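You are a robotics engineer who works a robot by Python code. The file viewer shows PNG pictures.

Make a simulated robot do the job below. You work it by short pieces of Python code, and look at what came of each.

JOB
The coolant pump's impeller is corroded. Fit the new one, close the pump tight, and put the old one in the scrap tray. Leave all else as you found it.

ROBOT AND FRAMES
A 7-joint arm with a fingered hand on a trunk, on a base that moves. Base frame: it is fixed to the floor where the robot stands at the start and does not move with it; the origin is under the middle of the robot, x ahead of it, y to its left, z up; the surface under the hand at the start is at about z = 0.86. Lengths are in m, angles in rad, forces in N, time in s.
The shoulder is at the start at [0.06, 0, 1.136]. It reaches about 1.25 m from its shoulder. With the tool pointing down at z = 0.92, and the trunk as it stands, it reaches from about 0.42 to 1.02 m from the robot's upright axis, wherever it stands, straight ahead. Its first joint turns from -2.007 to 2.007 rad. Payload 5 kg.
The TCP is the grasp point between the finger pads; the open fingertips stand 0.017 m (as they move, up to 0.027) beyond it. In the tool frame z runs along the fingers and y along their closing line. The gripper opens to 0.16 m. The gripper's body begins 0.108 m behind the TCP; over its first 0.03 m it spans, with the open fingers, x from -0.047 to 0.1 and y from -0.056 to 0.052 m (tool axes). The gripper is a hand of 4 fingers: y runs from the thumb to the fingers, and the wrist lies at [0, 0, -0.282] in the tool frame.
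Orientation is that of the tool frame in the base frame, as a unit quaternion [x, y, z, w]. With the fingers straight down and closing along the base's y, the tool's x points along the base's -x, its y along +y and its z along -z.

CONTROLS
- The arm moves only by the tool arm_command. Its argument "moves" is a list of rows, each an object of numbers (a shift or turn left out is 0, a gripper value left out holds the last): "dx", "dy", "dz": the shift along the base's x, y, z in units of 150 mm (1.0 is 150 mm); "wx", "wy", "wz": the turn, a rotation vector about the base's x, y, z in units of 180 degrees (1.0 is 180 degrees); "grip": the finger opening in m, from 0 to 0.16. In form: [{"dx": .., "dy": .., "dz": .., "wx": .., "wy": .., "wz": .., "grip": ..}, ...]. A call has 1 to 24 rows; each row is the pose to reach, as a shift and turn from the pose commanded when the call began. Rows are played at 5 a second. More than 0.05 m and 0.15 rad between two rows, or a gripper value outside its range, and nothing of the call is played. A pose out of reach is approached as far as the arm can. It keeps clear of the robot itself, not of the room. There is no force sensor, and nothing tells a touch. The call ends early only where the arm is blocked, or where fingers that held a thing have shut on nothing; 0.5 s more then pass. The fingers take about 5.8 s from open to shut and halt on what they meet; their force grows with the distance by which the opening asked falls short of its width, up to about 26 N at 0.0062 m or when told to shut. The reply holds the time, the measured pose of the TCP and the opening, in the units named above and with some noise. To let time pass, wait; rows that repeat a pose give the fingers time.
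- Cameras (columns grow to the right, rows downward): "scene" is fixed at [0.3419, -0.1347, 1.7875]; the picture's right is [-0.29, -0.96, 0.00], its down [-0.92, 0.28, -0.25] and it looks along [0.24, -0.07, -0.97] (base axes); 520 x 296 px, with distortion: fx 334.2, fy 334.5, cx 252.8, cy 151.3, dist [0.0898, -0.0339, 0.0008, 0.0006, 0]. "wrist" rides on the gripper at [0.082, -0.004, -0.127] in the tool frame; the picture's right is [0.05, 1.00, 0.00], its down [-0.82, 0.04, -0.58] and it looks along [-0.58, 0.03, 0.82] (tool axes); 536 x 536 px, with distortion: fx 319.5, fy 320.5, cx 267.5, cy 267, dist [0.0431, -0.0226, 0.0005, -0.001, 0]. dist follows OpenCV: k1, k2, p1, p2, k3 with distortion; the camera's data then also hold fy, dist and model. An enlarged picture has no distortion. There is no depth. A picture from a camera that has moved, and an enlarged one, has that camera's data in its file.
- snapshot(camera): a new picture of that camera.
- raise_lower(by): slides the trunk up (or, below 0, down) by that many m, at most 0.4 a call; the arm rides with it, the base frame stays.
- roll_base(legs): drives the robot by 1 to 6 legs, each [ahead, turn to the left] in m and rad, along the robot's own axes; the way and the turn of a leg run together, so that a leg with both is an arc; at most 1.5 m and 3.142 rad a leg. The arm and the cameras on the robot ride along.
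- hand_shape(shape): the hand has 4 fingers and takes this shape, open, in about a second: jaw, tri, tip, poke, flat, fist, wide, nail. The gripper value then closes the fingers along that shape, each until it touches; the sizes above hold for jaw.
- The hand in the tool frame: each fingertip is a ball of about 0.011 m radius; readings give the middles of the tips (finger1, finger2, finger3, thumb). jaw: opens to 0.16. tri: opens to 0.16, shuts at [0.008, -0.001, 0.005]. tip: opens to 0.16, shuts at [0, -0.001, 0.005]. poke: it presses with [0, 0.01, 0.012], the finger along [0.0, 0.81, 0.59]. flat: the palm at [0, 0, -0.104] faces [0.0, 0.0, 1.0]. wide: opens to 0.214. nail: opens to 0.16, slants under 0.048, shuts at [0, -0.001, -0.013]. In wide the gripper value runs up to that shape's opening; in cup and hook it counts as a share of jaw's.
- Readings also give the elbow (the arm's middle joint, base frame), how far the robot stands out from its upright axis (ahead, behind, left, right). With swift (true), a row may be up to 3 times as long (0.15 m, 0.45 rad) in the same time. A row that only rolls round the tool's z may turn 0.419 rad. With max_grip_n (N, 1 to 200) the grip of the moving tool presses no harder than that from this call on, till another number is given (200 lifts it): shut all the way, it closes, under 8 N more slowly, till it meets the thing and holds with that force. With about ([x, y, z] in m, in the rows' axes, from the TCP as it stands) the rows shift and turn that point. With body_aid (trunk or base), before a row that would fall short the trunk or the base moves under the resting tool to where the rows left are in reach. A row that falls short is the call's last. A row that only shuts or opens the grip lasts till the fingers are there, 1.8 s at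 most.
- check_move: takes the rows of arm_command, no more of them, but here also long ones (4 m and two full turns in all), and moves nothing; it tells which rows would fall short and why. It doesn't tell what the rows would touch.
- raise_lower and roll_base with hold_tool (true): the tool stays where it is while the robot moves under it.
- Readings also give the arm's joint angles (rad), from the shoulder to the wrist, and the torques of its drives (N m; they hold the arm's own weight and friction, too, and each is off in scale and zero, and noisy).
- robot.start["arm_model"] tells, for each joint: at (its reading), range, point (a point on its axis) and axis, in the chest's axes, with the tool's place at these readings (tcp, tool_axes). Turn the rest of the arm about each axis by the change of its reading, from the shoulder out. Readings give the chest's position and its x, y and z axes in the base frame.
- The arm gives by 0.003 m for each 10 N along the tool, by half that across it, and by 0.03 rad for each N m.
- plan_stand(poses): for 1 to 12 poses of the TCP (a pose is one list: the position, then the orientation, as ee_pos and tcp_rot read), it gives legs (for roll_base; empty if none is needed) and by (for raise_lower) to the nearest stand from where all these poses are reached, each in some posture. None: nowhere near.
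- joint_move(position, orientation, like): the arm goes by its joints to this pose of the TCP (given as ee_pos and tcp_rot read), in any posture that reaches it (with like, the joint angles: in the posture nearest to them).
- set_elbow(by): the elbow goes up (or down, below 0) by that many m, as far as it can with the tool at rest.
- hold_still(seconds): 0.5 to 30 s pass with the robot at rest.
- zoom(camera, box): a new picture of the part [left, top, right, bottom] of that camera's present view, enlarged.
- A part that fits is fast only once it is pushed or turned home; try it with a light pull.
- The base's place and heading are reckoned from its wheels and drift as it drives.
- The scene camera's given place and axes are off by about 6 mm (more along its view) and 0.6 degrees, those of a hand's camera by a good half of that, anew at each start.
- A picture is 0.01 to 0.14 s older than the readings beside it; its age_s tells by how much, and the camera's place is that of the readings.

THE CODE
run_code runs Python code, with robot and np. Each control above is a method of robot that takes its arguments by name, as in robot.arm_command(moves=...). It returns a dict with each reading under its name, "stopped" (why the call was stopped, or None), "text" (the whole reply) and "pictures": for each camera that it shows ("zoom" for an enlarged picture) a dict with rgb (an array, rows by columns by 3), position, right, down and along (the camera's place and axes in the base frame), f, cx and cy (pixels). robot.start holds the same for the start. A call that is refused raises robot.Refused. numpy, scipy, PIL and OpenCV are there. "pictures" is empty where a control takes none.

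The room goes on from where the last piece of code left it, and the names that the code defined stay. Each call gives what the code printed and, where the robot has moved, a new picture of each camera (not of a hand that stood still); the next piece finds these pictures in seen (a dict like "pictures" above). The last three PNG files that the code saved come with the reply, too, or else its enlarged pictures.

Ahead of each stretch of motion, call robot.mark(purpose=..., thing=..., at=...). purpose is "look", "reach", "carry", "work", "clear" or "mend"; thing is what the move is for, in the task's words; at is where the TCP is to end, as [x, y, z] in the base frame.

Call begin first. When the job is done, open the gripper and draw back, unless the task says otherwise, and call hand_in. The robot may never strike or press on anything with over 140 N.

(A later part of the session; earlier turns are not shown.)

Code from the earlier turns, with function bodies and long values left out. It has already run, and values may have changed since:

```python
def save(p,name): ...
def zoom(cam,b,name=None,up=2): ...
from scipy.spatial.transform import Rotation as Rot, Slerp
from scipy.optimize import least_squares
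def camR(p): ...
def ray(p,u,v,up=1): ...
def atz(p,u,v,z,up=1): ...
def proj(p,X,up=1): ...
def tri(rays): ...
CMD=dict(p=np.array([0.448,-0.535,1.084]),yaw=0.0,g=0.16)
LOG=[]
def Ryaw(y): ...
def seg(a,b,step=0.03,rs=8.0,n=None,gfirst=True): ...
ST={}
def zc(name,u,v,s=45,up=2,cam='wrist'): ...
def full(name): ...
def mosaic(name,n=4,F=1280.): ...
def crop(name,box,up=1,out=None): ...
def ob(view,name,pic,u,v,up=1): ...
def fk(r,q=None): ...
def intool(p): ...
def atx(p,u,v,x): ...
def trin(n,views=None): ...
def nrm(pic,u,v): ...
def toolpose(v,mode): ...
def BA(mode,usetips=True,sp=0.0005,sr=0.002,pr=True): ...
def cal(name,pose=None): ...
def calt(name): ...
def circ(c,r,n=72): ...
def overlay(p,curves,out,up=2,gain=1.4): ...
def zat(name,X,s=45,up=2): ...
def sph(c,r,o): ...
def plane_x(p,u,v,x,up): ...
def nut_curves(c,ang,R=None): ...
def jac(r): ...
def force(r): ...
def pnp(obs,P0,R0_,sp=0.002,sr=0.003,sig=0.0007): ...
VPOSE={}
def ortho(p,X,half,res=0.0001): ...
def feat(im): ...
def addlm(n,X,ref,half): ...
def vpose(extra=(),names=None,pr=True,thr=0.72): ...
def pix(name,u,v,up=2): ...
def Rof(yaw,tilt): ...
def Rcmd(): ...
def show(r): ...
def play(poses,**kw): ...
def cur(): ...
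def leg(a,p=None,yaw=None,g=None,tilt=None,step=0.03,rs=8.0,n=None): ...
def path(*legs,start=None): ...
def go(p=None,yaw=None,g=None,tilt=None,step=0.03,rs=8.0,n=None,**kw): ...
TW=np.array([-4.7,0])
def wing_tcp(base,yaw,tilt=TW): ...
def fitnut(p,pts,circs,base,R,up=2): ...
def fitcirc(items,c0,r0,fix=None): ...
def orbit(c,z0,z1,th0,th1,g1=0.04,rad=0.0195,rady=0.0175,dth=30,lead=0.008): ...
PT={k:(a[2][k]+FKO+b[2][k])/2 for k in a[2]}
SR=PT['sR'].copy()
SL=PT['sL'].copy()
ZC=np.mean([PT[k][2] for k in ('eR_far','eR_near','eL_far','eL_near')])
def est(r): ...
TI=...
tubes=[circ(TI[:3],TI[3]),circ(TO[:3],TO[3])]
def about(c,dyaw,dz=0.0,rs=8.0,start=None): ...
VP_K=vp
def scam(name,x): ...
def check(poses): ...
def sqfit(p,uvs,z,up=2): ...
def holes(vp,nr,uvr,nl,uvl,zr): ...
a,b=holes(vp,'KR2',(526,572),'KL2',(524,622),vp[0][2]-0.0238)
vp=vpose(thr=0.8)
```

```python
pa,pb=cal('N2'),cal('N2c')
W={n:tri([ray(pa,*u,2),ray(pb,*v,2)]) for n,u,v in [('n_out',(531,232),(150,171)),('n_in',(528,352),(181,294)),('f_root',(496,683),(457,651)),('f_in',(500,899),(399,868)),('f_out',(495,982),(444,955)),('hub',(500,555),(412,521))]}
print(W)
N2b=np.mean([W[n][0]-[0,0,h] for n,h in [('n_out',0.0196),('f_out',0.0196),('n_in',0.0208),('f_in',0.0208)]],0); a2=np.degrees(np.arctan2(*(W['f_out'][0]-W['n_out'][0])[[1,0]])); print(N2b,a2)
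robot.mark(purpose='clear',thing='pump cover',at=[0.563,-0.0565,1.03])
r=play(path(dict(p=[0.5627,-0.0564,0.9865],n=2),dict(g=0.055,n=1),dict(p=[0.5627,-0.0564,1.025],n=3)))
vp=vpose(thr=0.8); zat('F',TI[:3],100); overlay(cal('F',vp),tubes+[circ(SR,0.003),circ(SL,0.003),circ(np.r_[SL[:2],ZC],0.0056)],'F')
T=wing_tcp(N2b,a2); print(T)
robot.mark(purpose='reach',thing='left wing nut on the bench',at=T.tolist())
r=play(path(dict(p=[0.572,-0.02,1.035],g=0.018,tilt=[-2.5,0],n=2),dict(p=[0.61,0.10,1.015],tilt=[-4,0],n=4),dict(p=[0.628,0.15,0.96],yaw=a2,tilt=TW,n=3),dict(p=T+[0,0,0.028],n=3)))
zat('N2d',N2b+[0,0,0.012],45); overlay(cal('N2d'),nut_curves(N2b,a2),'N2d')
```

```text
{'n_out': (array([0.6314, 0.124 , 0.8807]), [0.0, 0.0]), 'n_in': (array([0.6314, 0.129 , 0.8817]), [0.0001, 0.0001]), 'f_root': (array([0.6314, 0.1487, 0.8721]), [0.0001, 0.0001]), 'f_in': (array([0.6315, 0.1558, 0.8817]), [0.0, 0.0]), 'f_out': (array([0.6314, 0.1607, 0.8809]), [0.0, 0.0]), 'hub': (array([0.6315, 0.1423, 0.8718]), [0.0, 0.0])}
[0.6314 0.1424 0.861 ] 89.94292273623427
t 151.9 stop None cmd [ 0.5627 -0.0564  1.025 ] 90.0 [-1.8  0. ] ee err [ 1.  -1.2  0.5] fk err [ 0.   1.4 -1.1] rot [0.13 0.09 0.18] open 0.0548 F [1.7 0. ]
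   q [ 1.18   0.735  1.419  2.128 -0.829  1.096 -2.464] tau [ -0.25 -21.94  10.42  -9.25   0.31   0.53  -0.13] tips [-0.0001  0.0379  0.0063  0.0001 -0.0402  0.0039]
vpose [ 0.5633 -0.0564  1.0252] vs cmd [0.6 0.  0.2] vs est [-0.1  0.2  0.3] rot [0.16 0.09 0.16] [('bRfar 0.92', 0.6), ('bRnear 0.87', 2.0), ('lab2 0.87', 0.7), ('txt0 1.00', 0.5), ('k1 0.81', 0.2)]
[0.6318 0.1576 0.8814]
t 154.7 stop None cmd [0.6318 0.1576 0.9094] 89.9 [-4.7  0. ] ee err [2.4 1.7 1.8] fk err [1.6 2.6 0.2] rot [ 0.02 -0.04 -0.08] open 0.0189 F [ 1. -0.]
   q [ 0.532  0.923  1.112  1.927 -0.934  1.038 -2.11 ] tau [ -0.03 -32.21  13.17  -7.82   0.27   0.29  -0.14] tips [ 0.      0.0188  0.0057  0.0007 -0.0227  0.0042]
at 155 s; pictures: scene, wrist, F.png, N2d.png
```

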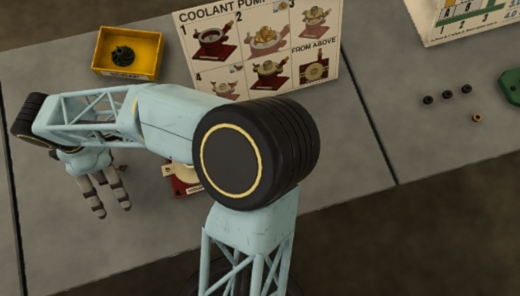

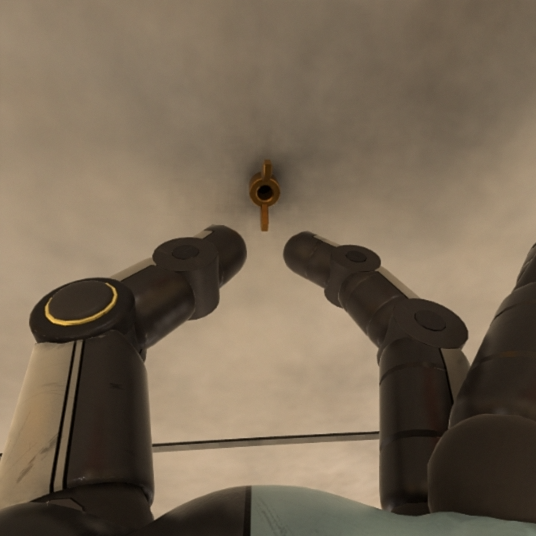

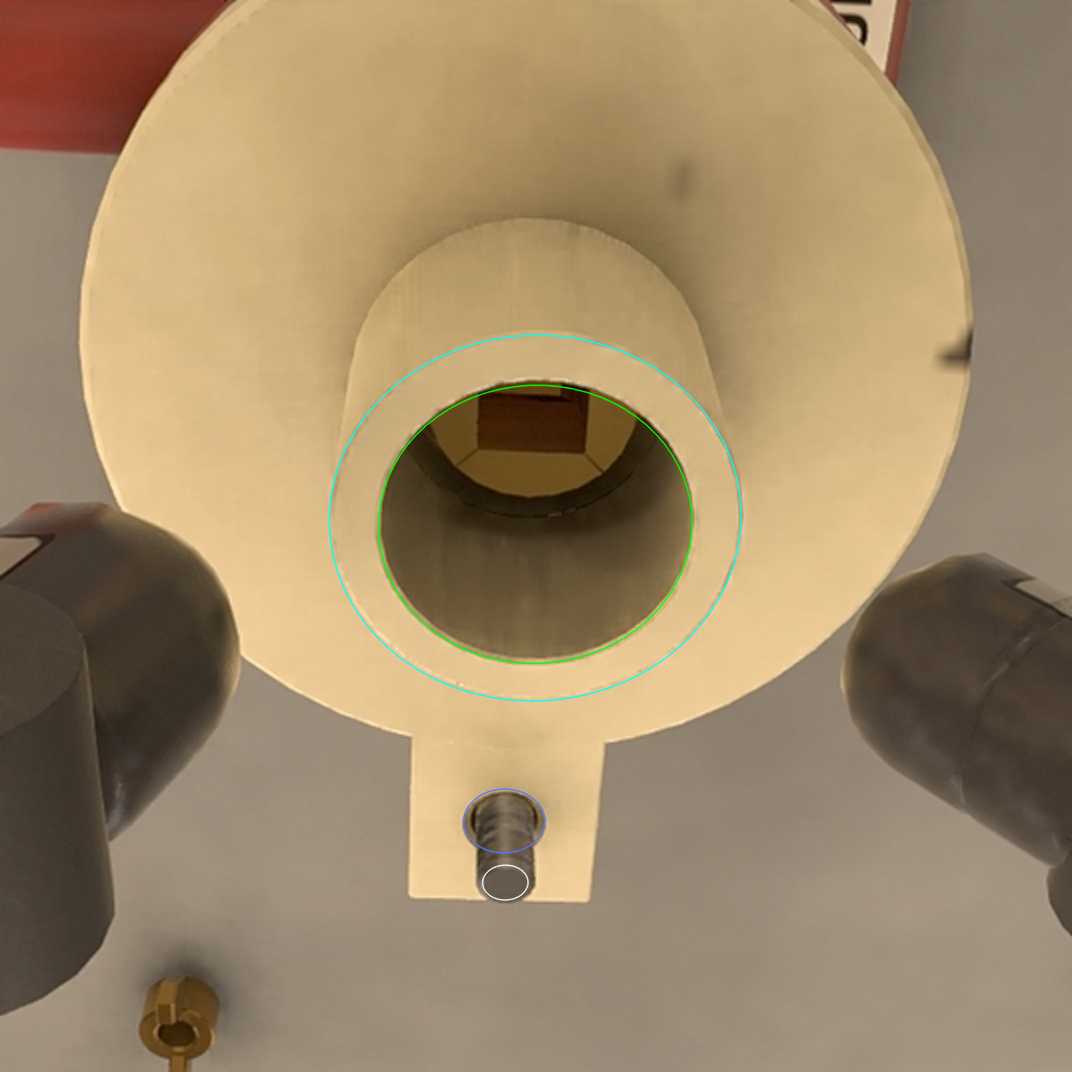

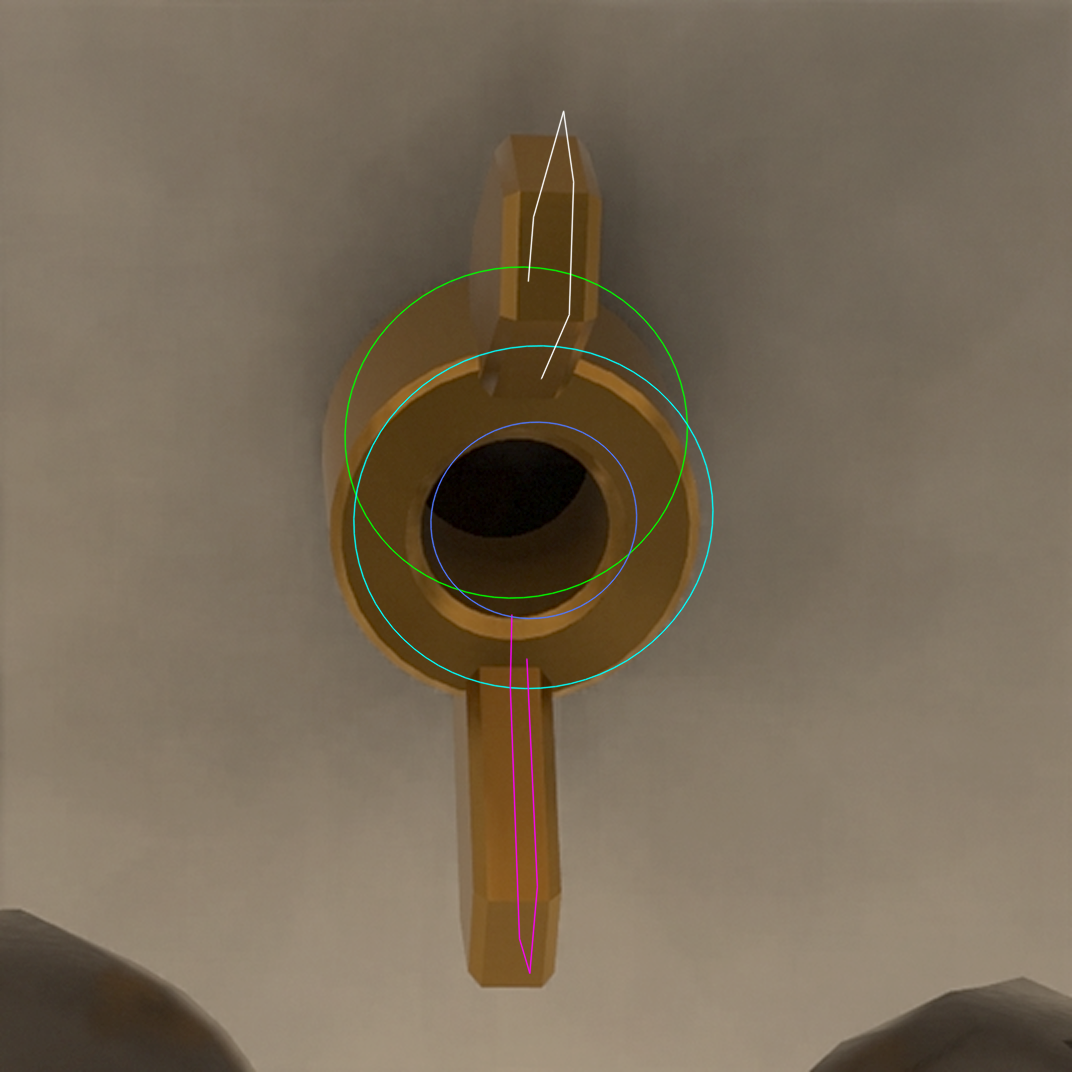

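```python
p=cal('N2d'); zN=0.8620
a=atz(p,513,987,zN+0.0196,2); b=atz(p,554,192,zN+0.0196,2); N2b=(a+b)/2-[0,0,0.0196]; print(N2b,np.linalg.norm(a-b))
T=wing_tcp(N2b,a2); print(T)
r=go(T-[0.001,0.0012,0.0],step=0.009)
zat('N2e',N2b+[0,0.002,0.012],55); overlay(cal('N2e'),nut_curves(N2b,a2),'N2e'); print((est(r)[0]-T)*1e3)
```

```text
[0.6323 0.1425 0.862 ] 0.036681413035330984
[0.6327 0.1577 0.8824]
t 155.8 stop None cmd [0.6317 0.1565 0.8824] 89.9 [-4.7  0. ] ee err [0.6 1.4 0.3] fk err [ 0.8  0.9 -0.2] rot [-0.02 -0.02 -0.09] open 0.0189 F [1.1 0.2]
   q [ 0.515  0.949  1.072  1.936 -0.969  1.002 -2.093] tau [ -0.33 -33.43  13.27  -7.28   0.26   0.36   0.05] tips [ 0.      0.0188  0.0057  0.0007 -0.0227  0.0042]
[-0.2939 -0.0261  0.1066]
at 156 s; pictures: scene, wrist, N2e.png
```

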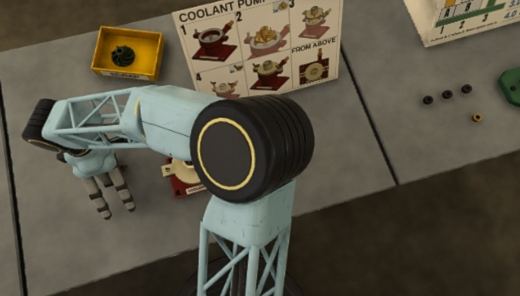

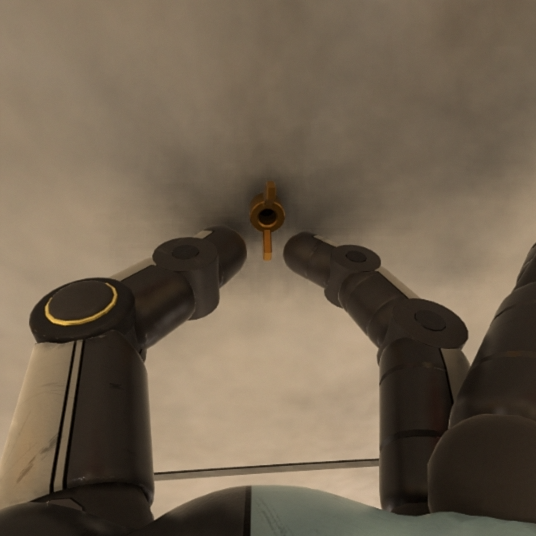

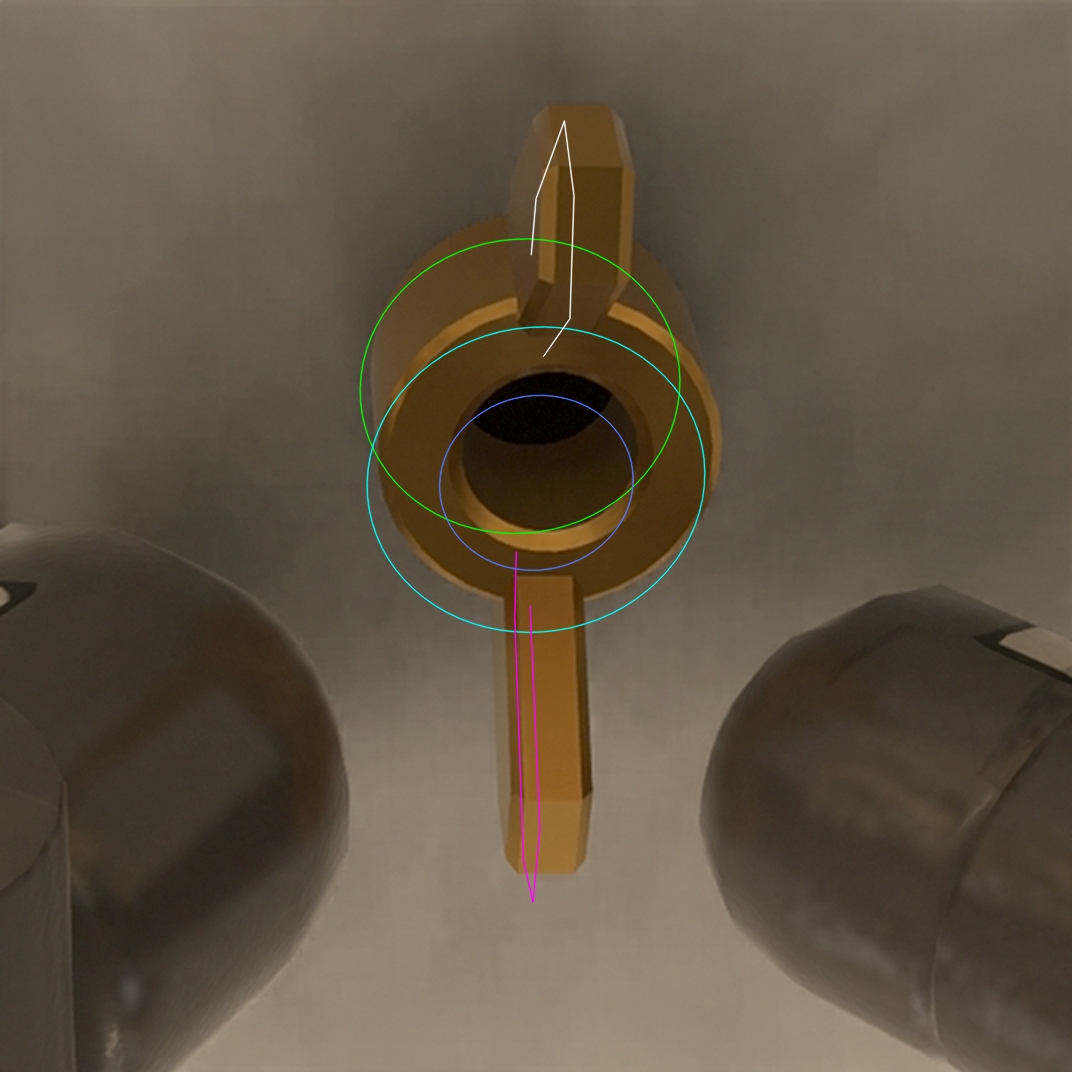

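```python
r=play(path(dict(p=CMD['p']+[-0.0007,-0.0016,0],g=0.014,n=2),dict(g=0.0,n=1)),max_grip_n=14)
zc('G1',266,225,50)
```

```text
t 158.1 stop None cmd [0.631  0.1549 0.8824] 89.9 [-4.7  0. ] ee err [2.  0.3 0.8] fk err [1.2 0.3 0.2] rot [-0.09 -0.1  -0.08] open 0.0003 F [1.4 0. ]
   q [ 0.524  0.956  1.082  1.939 -0.981  1.009 -2.087] tau [  0.24 -33.    12.91  -7.67   0.33   0.34  -0.13] tips [ 0.0002  0.0088  0.0065  0.     -0.012   0.0042]
at 158 s; pictures: scene, wrist, G1.png
```

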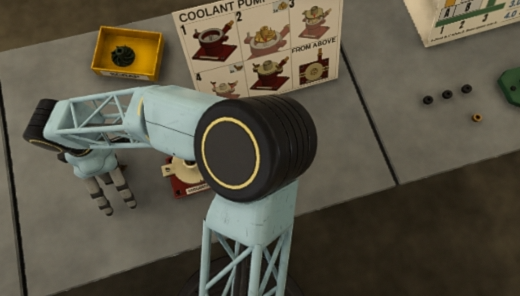

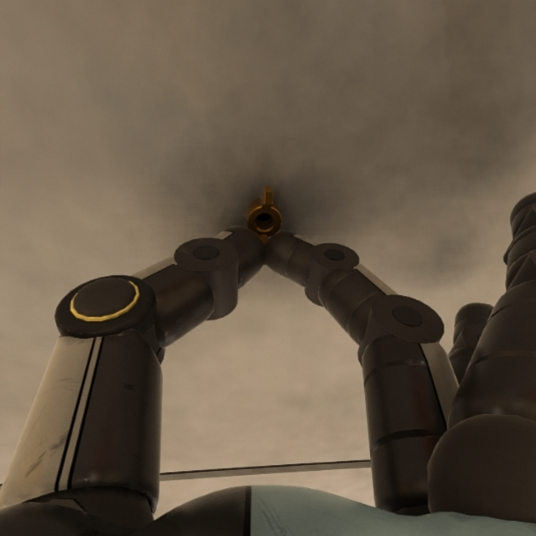

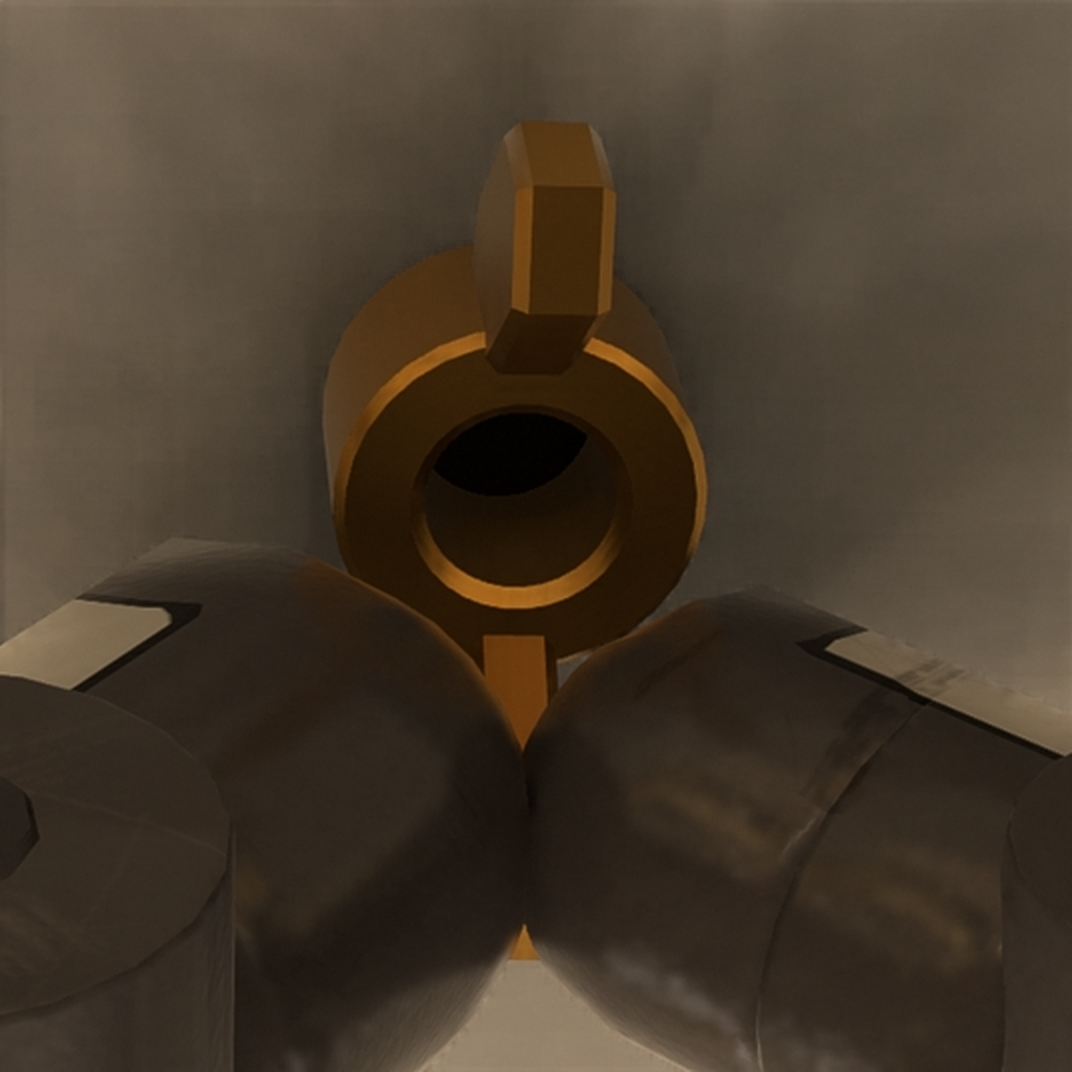

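```python
vp=est(LOG[-1][1])
c,Q=fitnut(cal('G1',vp),dict(n_out=(567,187),n_in=(563,315),f_root=(514,636),f_out=(520,960),n_root=(531,374)),{(0.0105,0.005):[(411,510),(517,608),(632,505)],(0.010,0.0084):[(333,505),(708,495)],(0,0.0084):[(370,292),(450,250)]},N2b,Rot.from_euler('z',a2,degrees=True))
NH2=(vp[1].T@(c-vp[0]),Rot.from_matrix(vp[1]).inv()*Q); print(NH2[0])
robot.mark(purpose='carry',thing='left wing nut onto its stud',at=[0.5595,0.02,0.99])
r=go(CMD['p']+[0,0,0.016],n=2)
zc('G2',266,225,50)
```

```text
nut base [0.6332 0.1423 0.8609] axis [-0.0233 -0.0288  0.9993] wing deg 89.5 rms 0.87
[ 0.0129 -0.0024  0.0219]
t 159.0 stop None cmd [0.631  0.1549 0.8984] 89.9 [-4.7  0. ] ee err [1.8 0.6 1. ] fk err [1.4 0.5 0.4] rot [ 0.06 -0.08 -0.14] open 0.0002 F [1.  0.1]
   q [ 0.536  0.937  1.103  1.936 -0.955  1.026 -2.103] tau [ -1.17 -31.06  12.65  -8.1    0.24   0.33  -0.13] tips [ 0.0002  0.0088  0.0065  0.     -0.012   0.0042]
at 159 s; pictures: scene, wrist, G2.png
```

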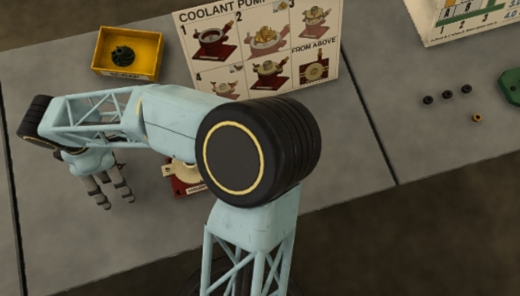

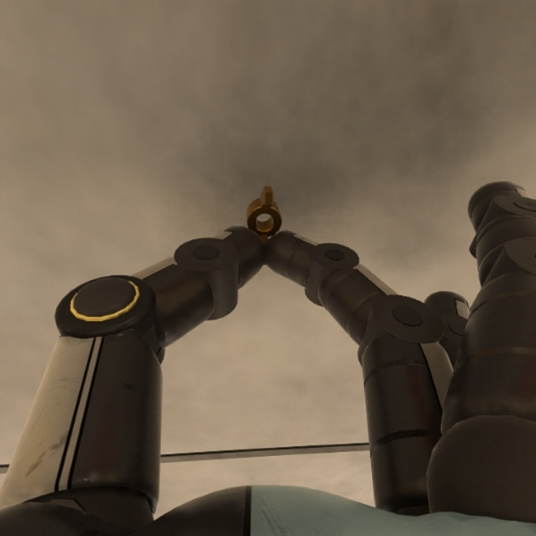

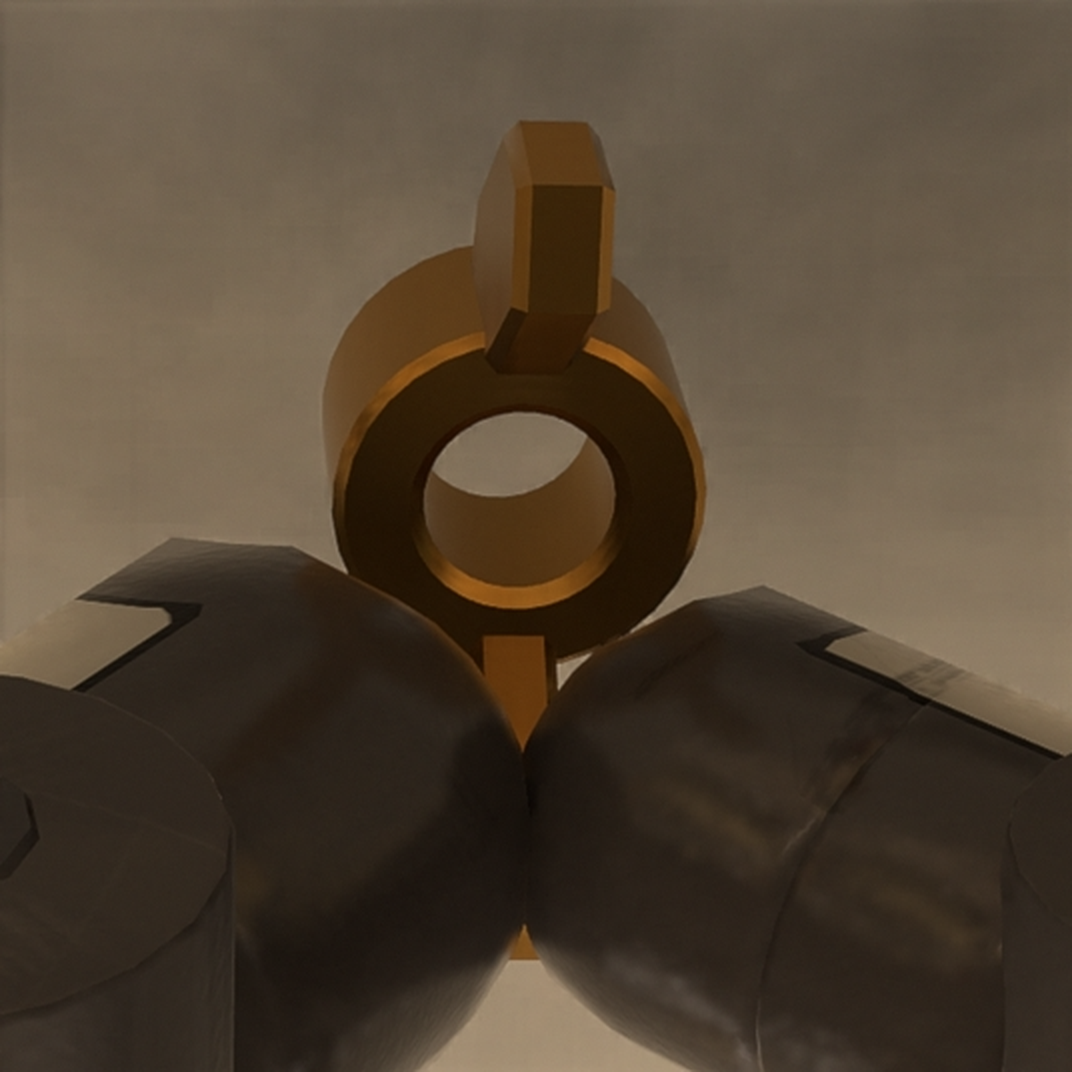

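```python
def upright(p,fo,no,z0,up=2):
    z=least_squares(lambda z:[1e3*(np.linalg.norm(atz(p,*fo,z[0],up)-atz(p,*no,z[0],up))-0.03672)],[z0+0.02],x_scale=1e-3).x[0]
    a,b=atz(p,*fo,z,up),atz(p,*no,z,up); c=(a+b)/2-[0,0,0.0198]; ang=np.degrees(np.arctan2(*(a-b)[[1,0]])); print('upright nut base',c,round(ang,1)); return c,ang
upright(cal('D',VPOSE['MD']),(531,862),(568,281),ZC); print('true',SR[:2],ZC)
upright(cal('N2d'),(513,987),(554,192),0.862); upright(cal('N2e'),(546,873),(591,167),0.862)
vp=est(ST['G1'][1]); c,a=upright(cal('G1',vp),(520,960),(567,187),0.862)
NH2=(vp[1].T@(c-vp[0]),Rot.from_matrix(vp[1]).inv()*Rot.from_euler('z',a,degrees=True)); print(NH2[0])
yL=122; T=SL+[0,0,0.005]-Rof(yL,TW).apply(NH2[0]); print(T)
r=play(path(dict(p=[0.625,0.14,0.98],yaw=96,n=3),dict(p=[0.60,0.09,1.025],yaw=107,n=3),dict(p=[0.565,0.03,1.025],yaw=119,n=3),dict(p=T+[-0.001,0,0.012],yaw=yL,n=2),dict(p=T+[-0.001,0,0],n=3)))
zc('G2',266,215,50); zat('F2',TI[:3],80); vp=vpose(thr=0.78)
overlay(cal('G2',vp),nut_curves(vp[0]+vp[1]@NH2[0],0,Rot.from_matrix(vp[1])*NH2[1])+[circ(SL,0.003),circ(np.r_[SL[:2],ZC],0.0056)],'G2'); overlay(cal('F2',vp),tubes,'F2')
```

```text
upright nut base [ 0.5626 -0.1212  0.9636] 90.0
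true [ 0.5626 -0.1211] 0.963138684887705
upright nut base [0.6322 0.1426 0.8616] 90.0
upright nut base [0.6314 0.1421 0.8598] 89.8
upright nut base [0.6329 0.1411 0.862 ] 89.7
[ 0.0141 -0.002   0.0209]
[0.5557 0.018  1.0023]
t 162.2 stop None cmd [0.5547 0.018  1.0023] 122.0 [-4.7  0. ] ee err [1.2 0.4 0.8] fk err [1.6 2.6 0.4] rot [-0.23  0.05 -0.26] open 0.0002 F [0.6 0.7]
   q [ 0.995  0.829  1.433  2.142 -0.925  1.183 -2.765] tau [  0.28 -23.39  12.05  -8.05   0.07   0.42  -0.05] tips [ 0.0002  0.0088  0.0065  0.     -0.012   0.0042]
vpose [0.5561 0.0193 1.0029] vs cmd [1.4 1.3 0.6] vs est [0. 0. 0.] rot [-0.23  0.05 -0.26] []
at 162 s; pictures: scene, wrist, G2.png, F2.png
```

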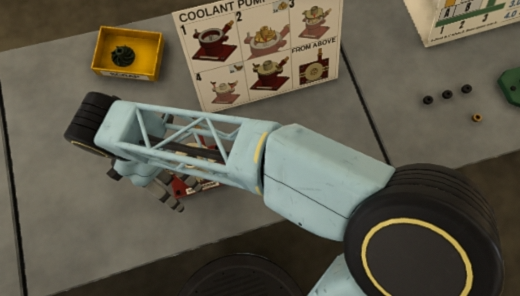

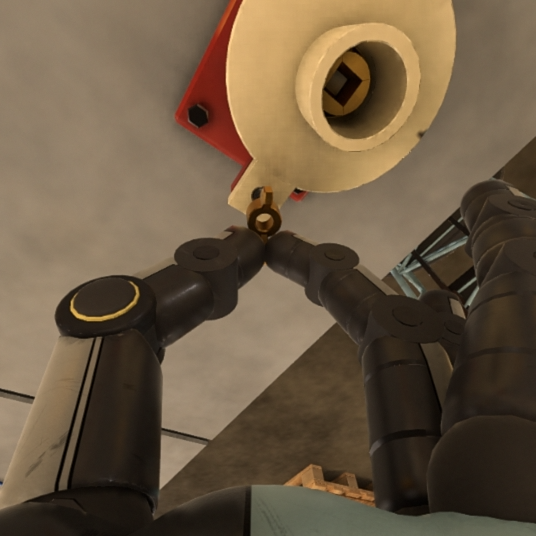

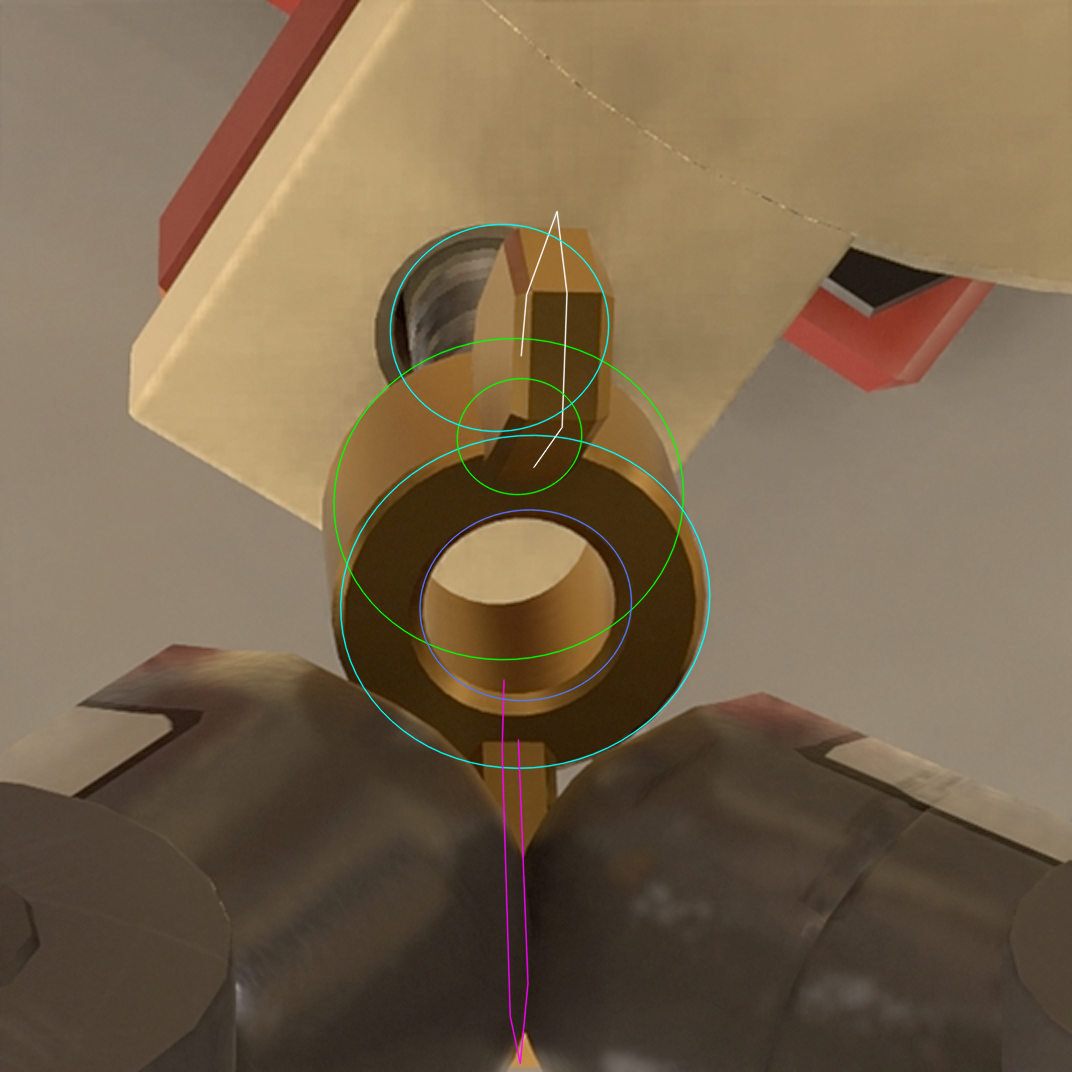

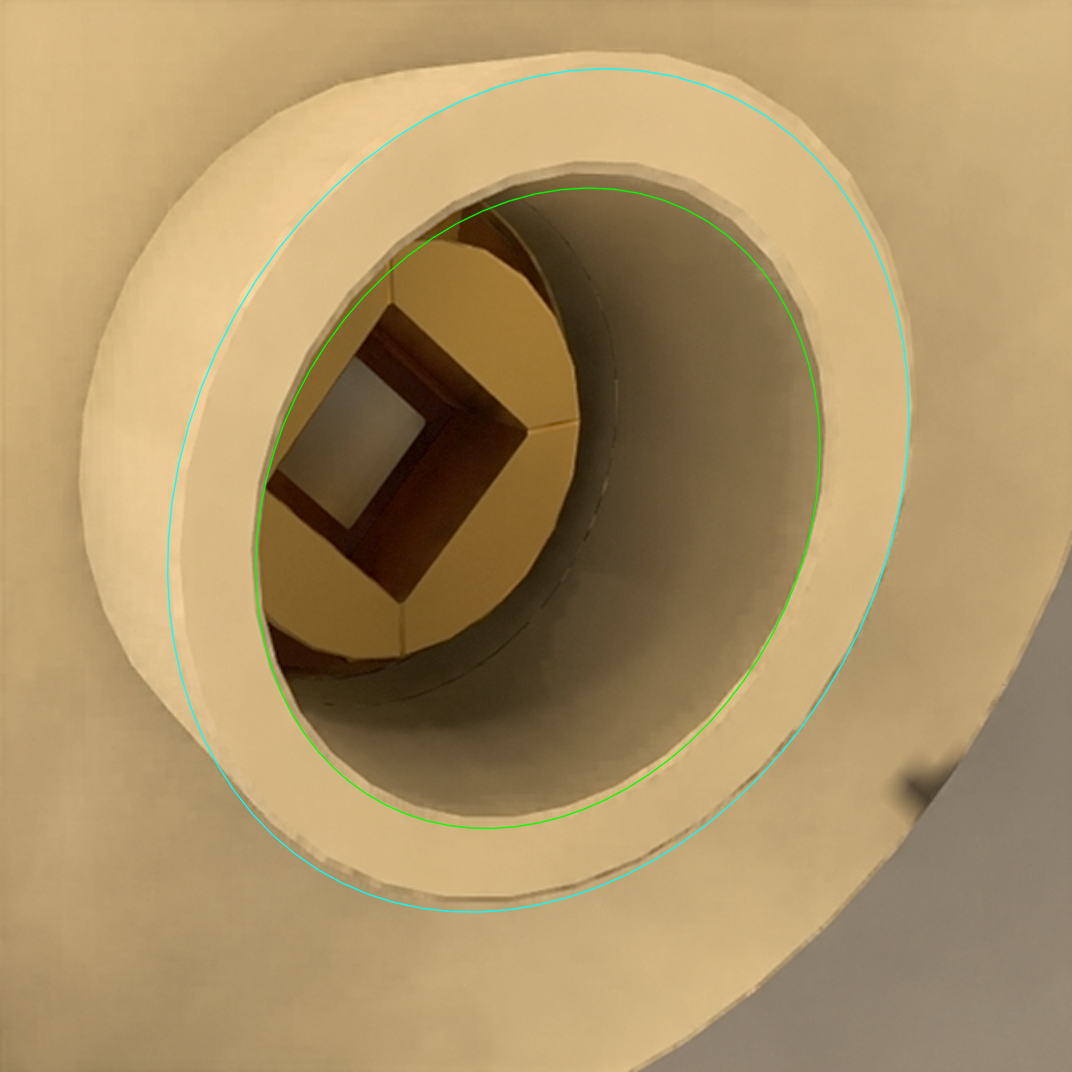

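```python
zat('b1',PT['bLfar'],45); overlay(cal('b1',vp),[circ(PT['bLfar'],0.0075),circ(PT['bLfar'],0.0003)],'b1',2,2.0)
```

```text
at 162 s; pictures: b1.png
```

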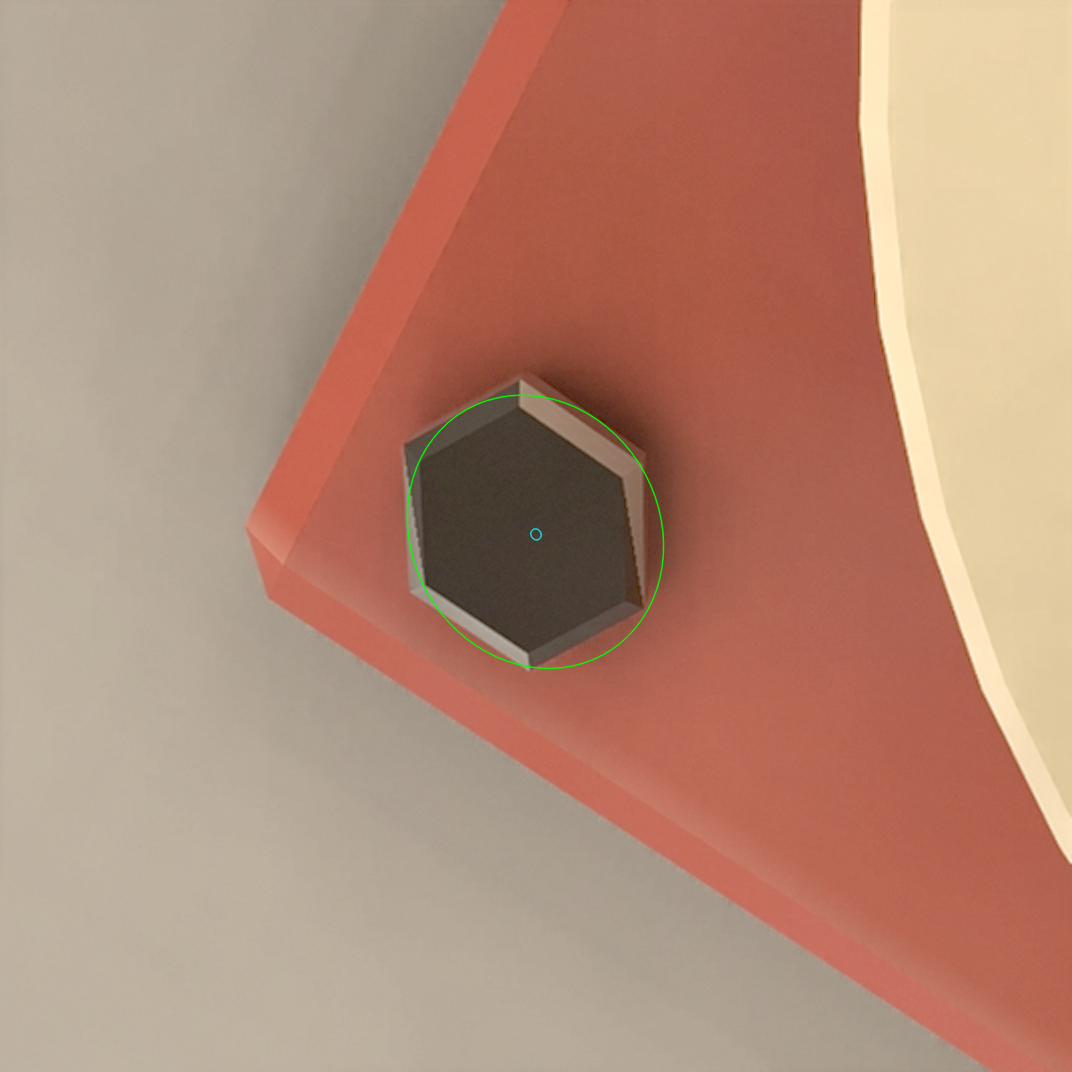

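```python
SHc=np.array([0.5629,-0.0575,0.954]); ko=np.array([0.0,-0.0004,0])
# tube centre in F2 from its rim
pF=cal('F2',vp); tc_=fitcirc([(pF,2,[(260,560),(824,440),(600,173),(485,816)])],TI[:3],0.016,{2:(TI[2],0.00001)}); uv=proj(pF,tc_[:3],2)[0]
ex=[(PT['bLfar'],pix('b1',523,531)),(SHc+[-0.0042,-0.0041,0],pix('F2',426,420)),(SHc+[-0.0041,0.0042,0],pix('F2',348,529)),(TI[:3]+ko,pix('F2',*uv)),(PT['eL_far']+ko,pix('G2',130,413))]
vp=vpose(ex,thr=0.78)
nb=vp[0]+vp[1]@NH2[0]; print('nut base - stud top mm',(nb-SL)*1e3)
overlay(cal('G2',vp),[circ(SL,0.003),circ(np.r_[SL[:2],ZC],0.0056),circ(np.r_[SL[:2],ZC],0.004),circ(np.r_[SL[:2],ZC+0.005],0.004),circ(nb,0.0084),circ(nb+[0,0,0.0007],0.0043)],'G2')
```

```text
circle [ 0.5633 -0.0575  0.9958  0.0159] rms mm 0.01
vpose [0.5554 0.0193 1.0025] vs cmd [0.8 1.3 0.2] vs est [-0.6  0.  -0.5] rot [-0.38  0.12 -0.21] [('x', 0.9), ('x', 1.3), ('x', 1.8), ('x', 3.4), ('x', 0.3)]
nut base - stud top mm [-0.3312  1.1347  5.2476]
at 162 s; pictures: G2.png
```

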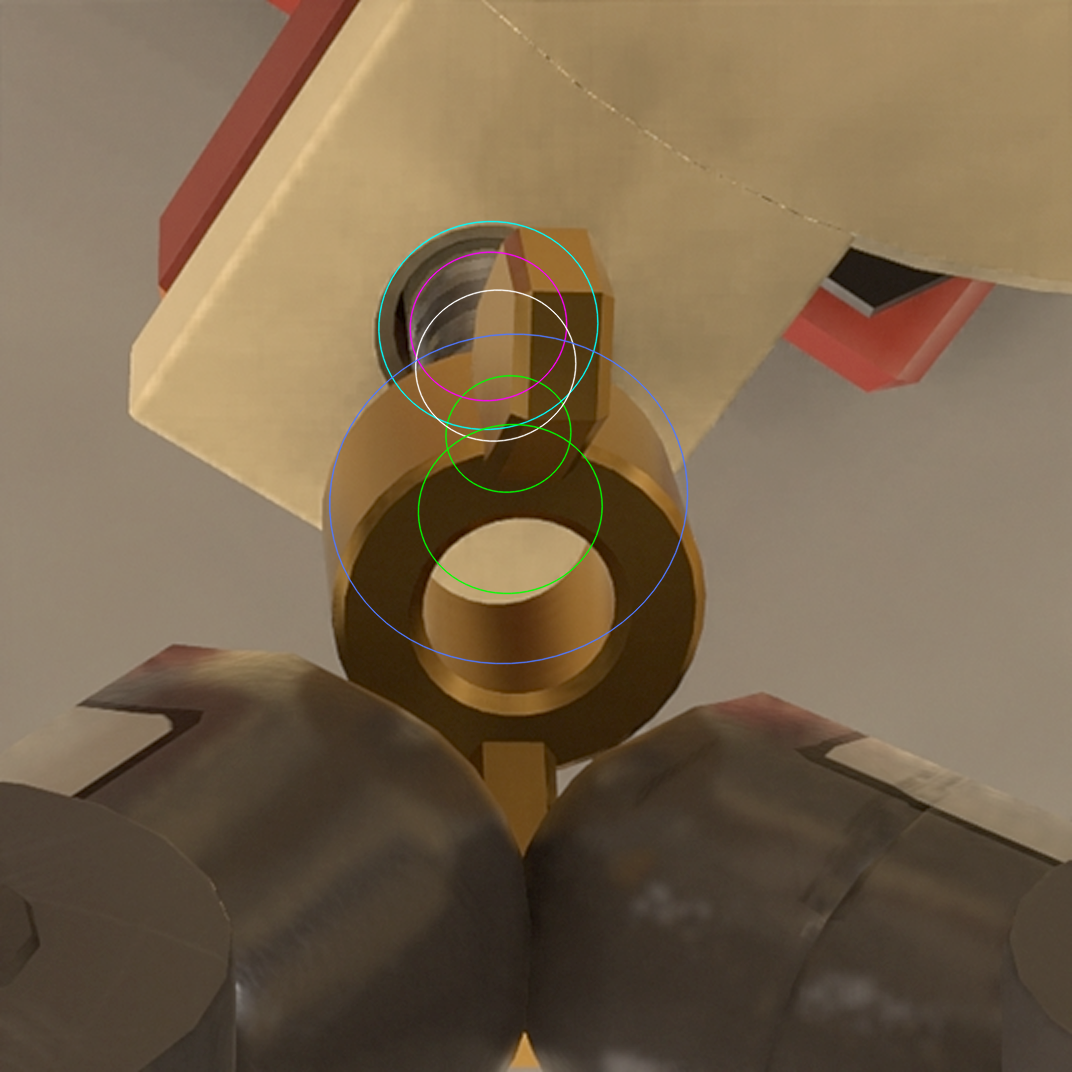

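```python
r=go(CMD['p']+[0.0005,-0.0015,-0.004],n=3)
zc('G2',266,215,50); zat('b1',PT['bLfar'],45); zat('F2',TI[:3],80)
```

```text
t 164.1 stop None cmd [0.5552 0.0165 0.9983] 122.0 [-4.7  0. ] ee err [2.1 0.2 0.5] fk err [2.4 1.7 0.7] rot [-0.23  0.03 -0.24] open 0.0002 F [1.4 0.2]
   q [ 0.997  0.845  1.435  2.143 -0.942  1.189 -2.758] tau [  0.53 -25.24  12.44  -8.18   0.31   0.41  -0.11] tips [ 0.0002  0.0088  0.0065  0.     -0.012   0.0042]
at 164 s; pictures: scene, wrist, G2.png, b1.png, F2.png
```

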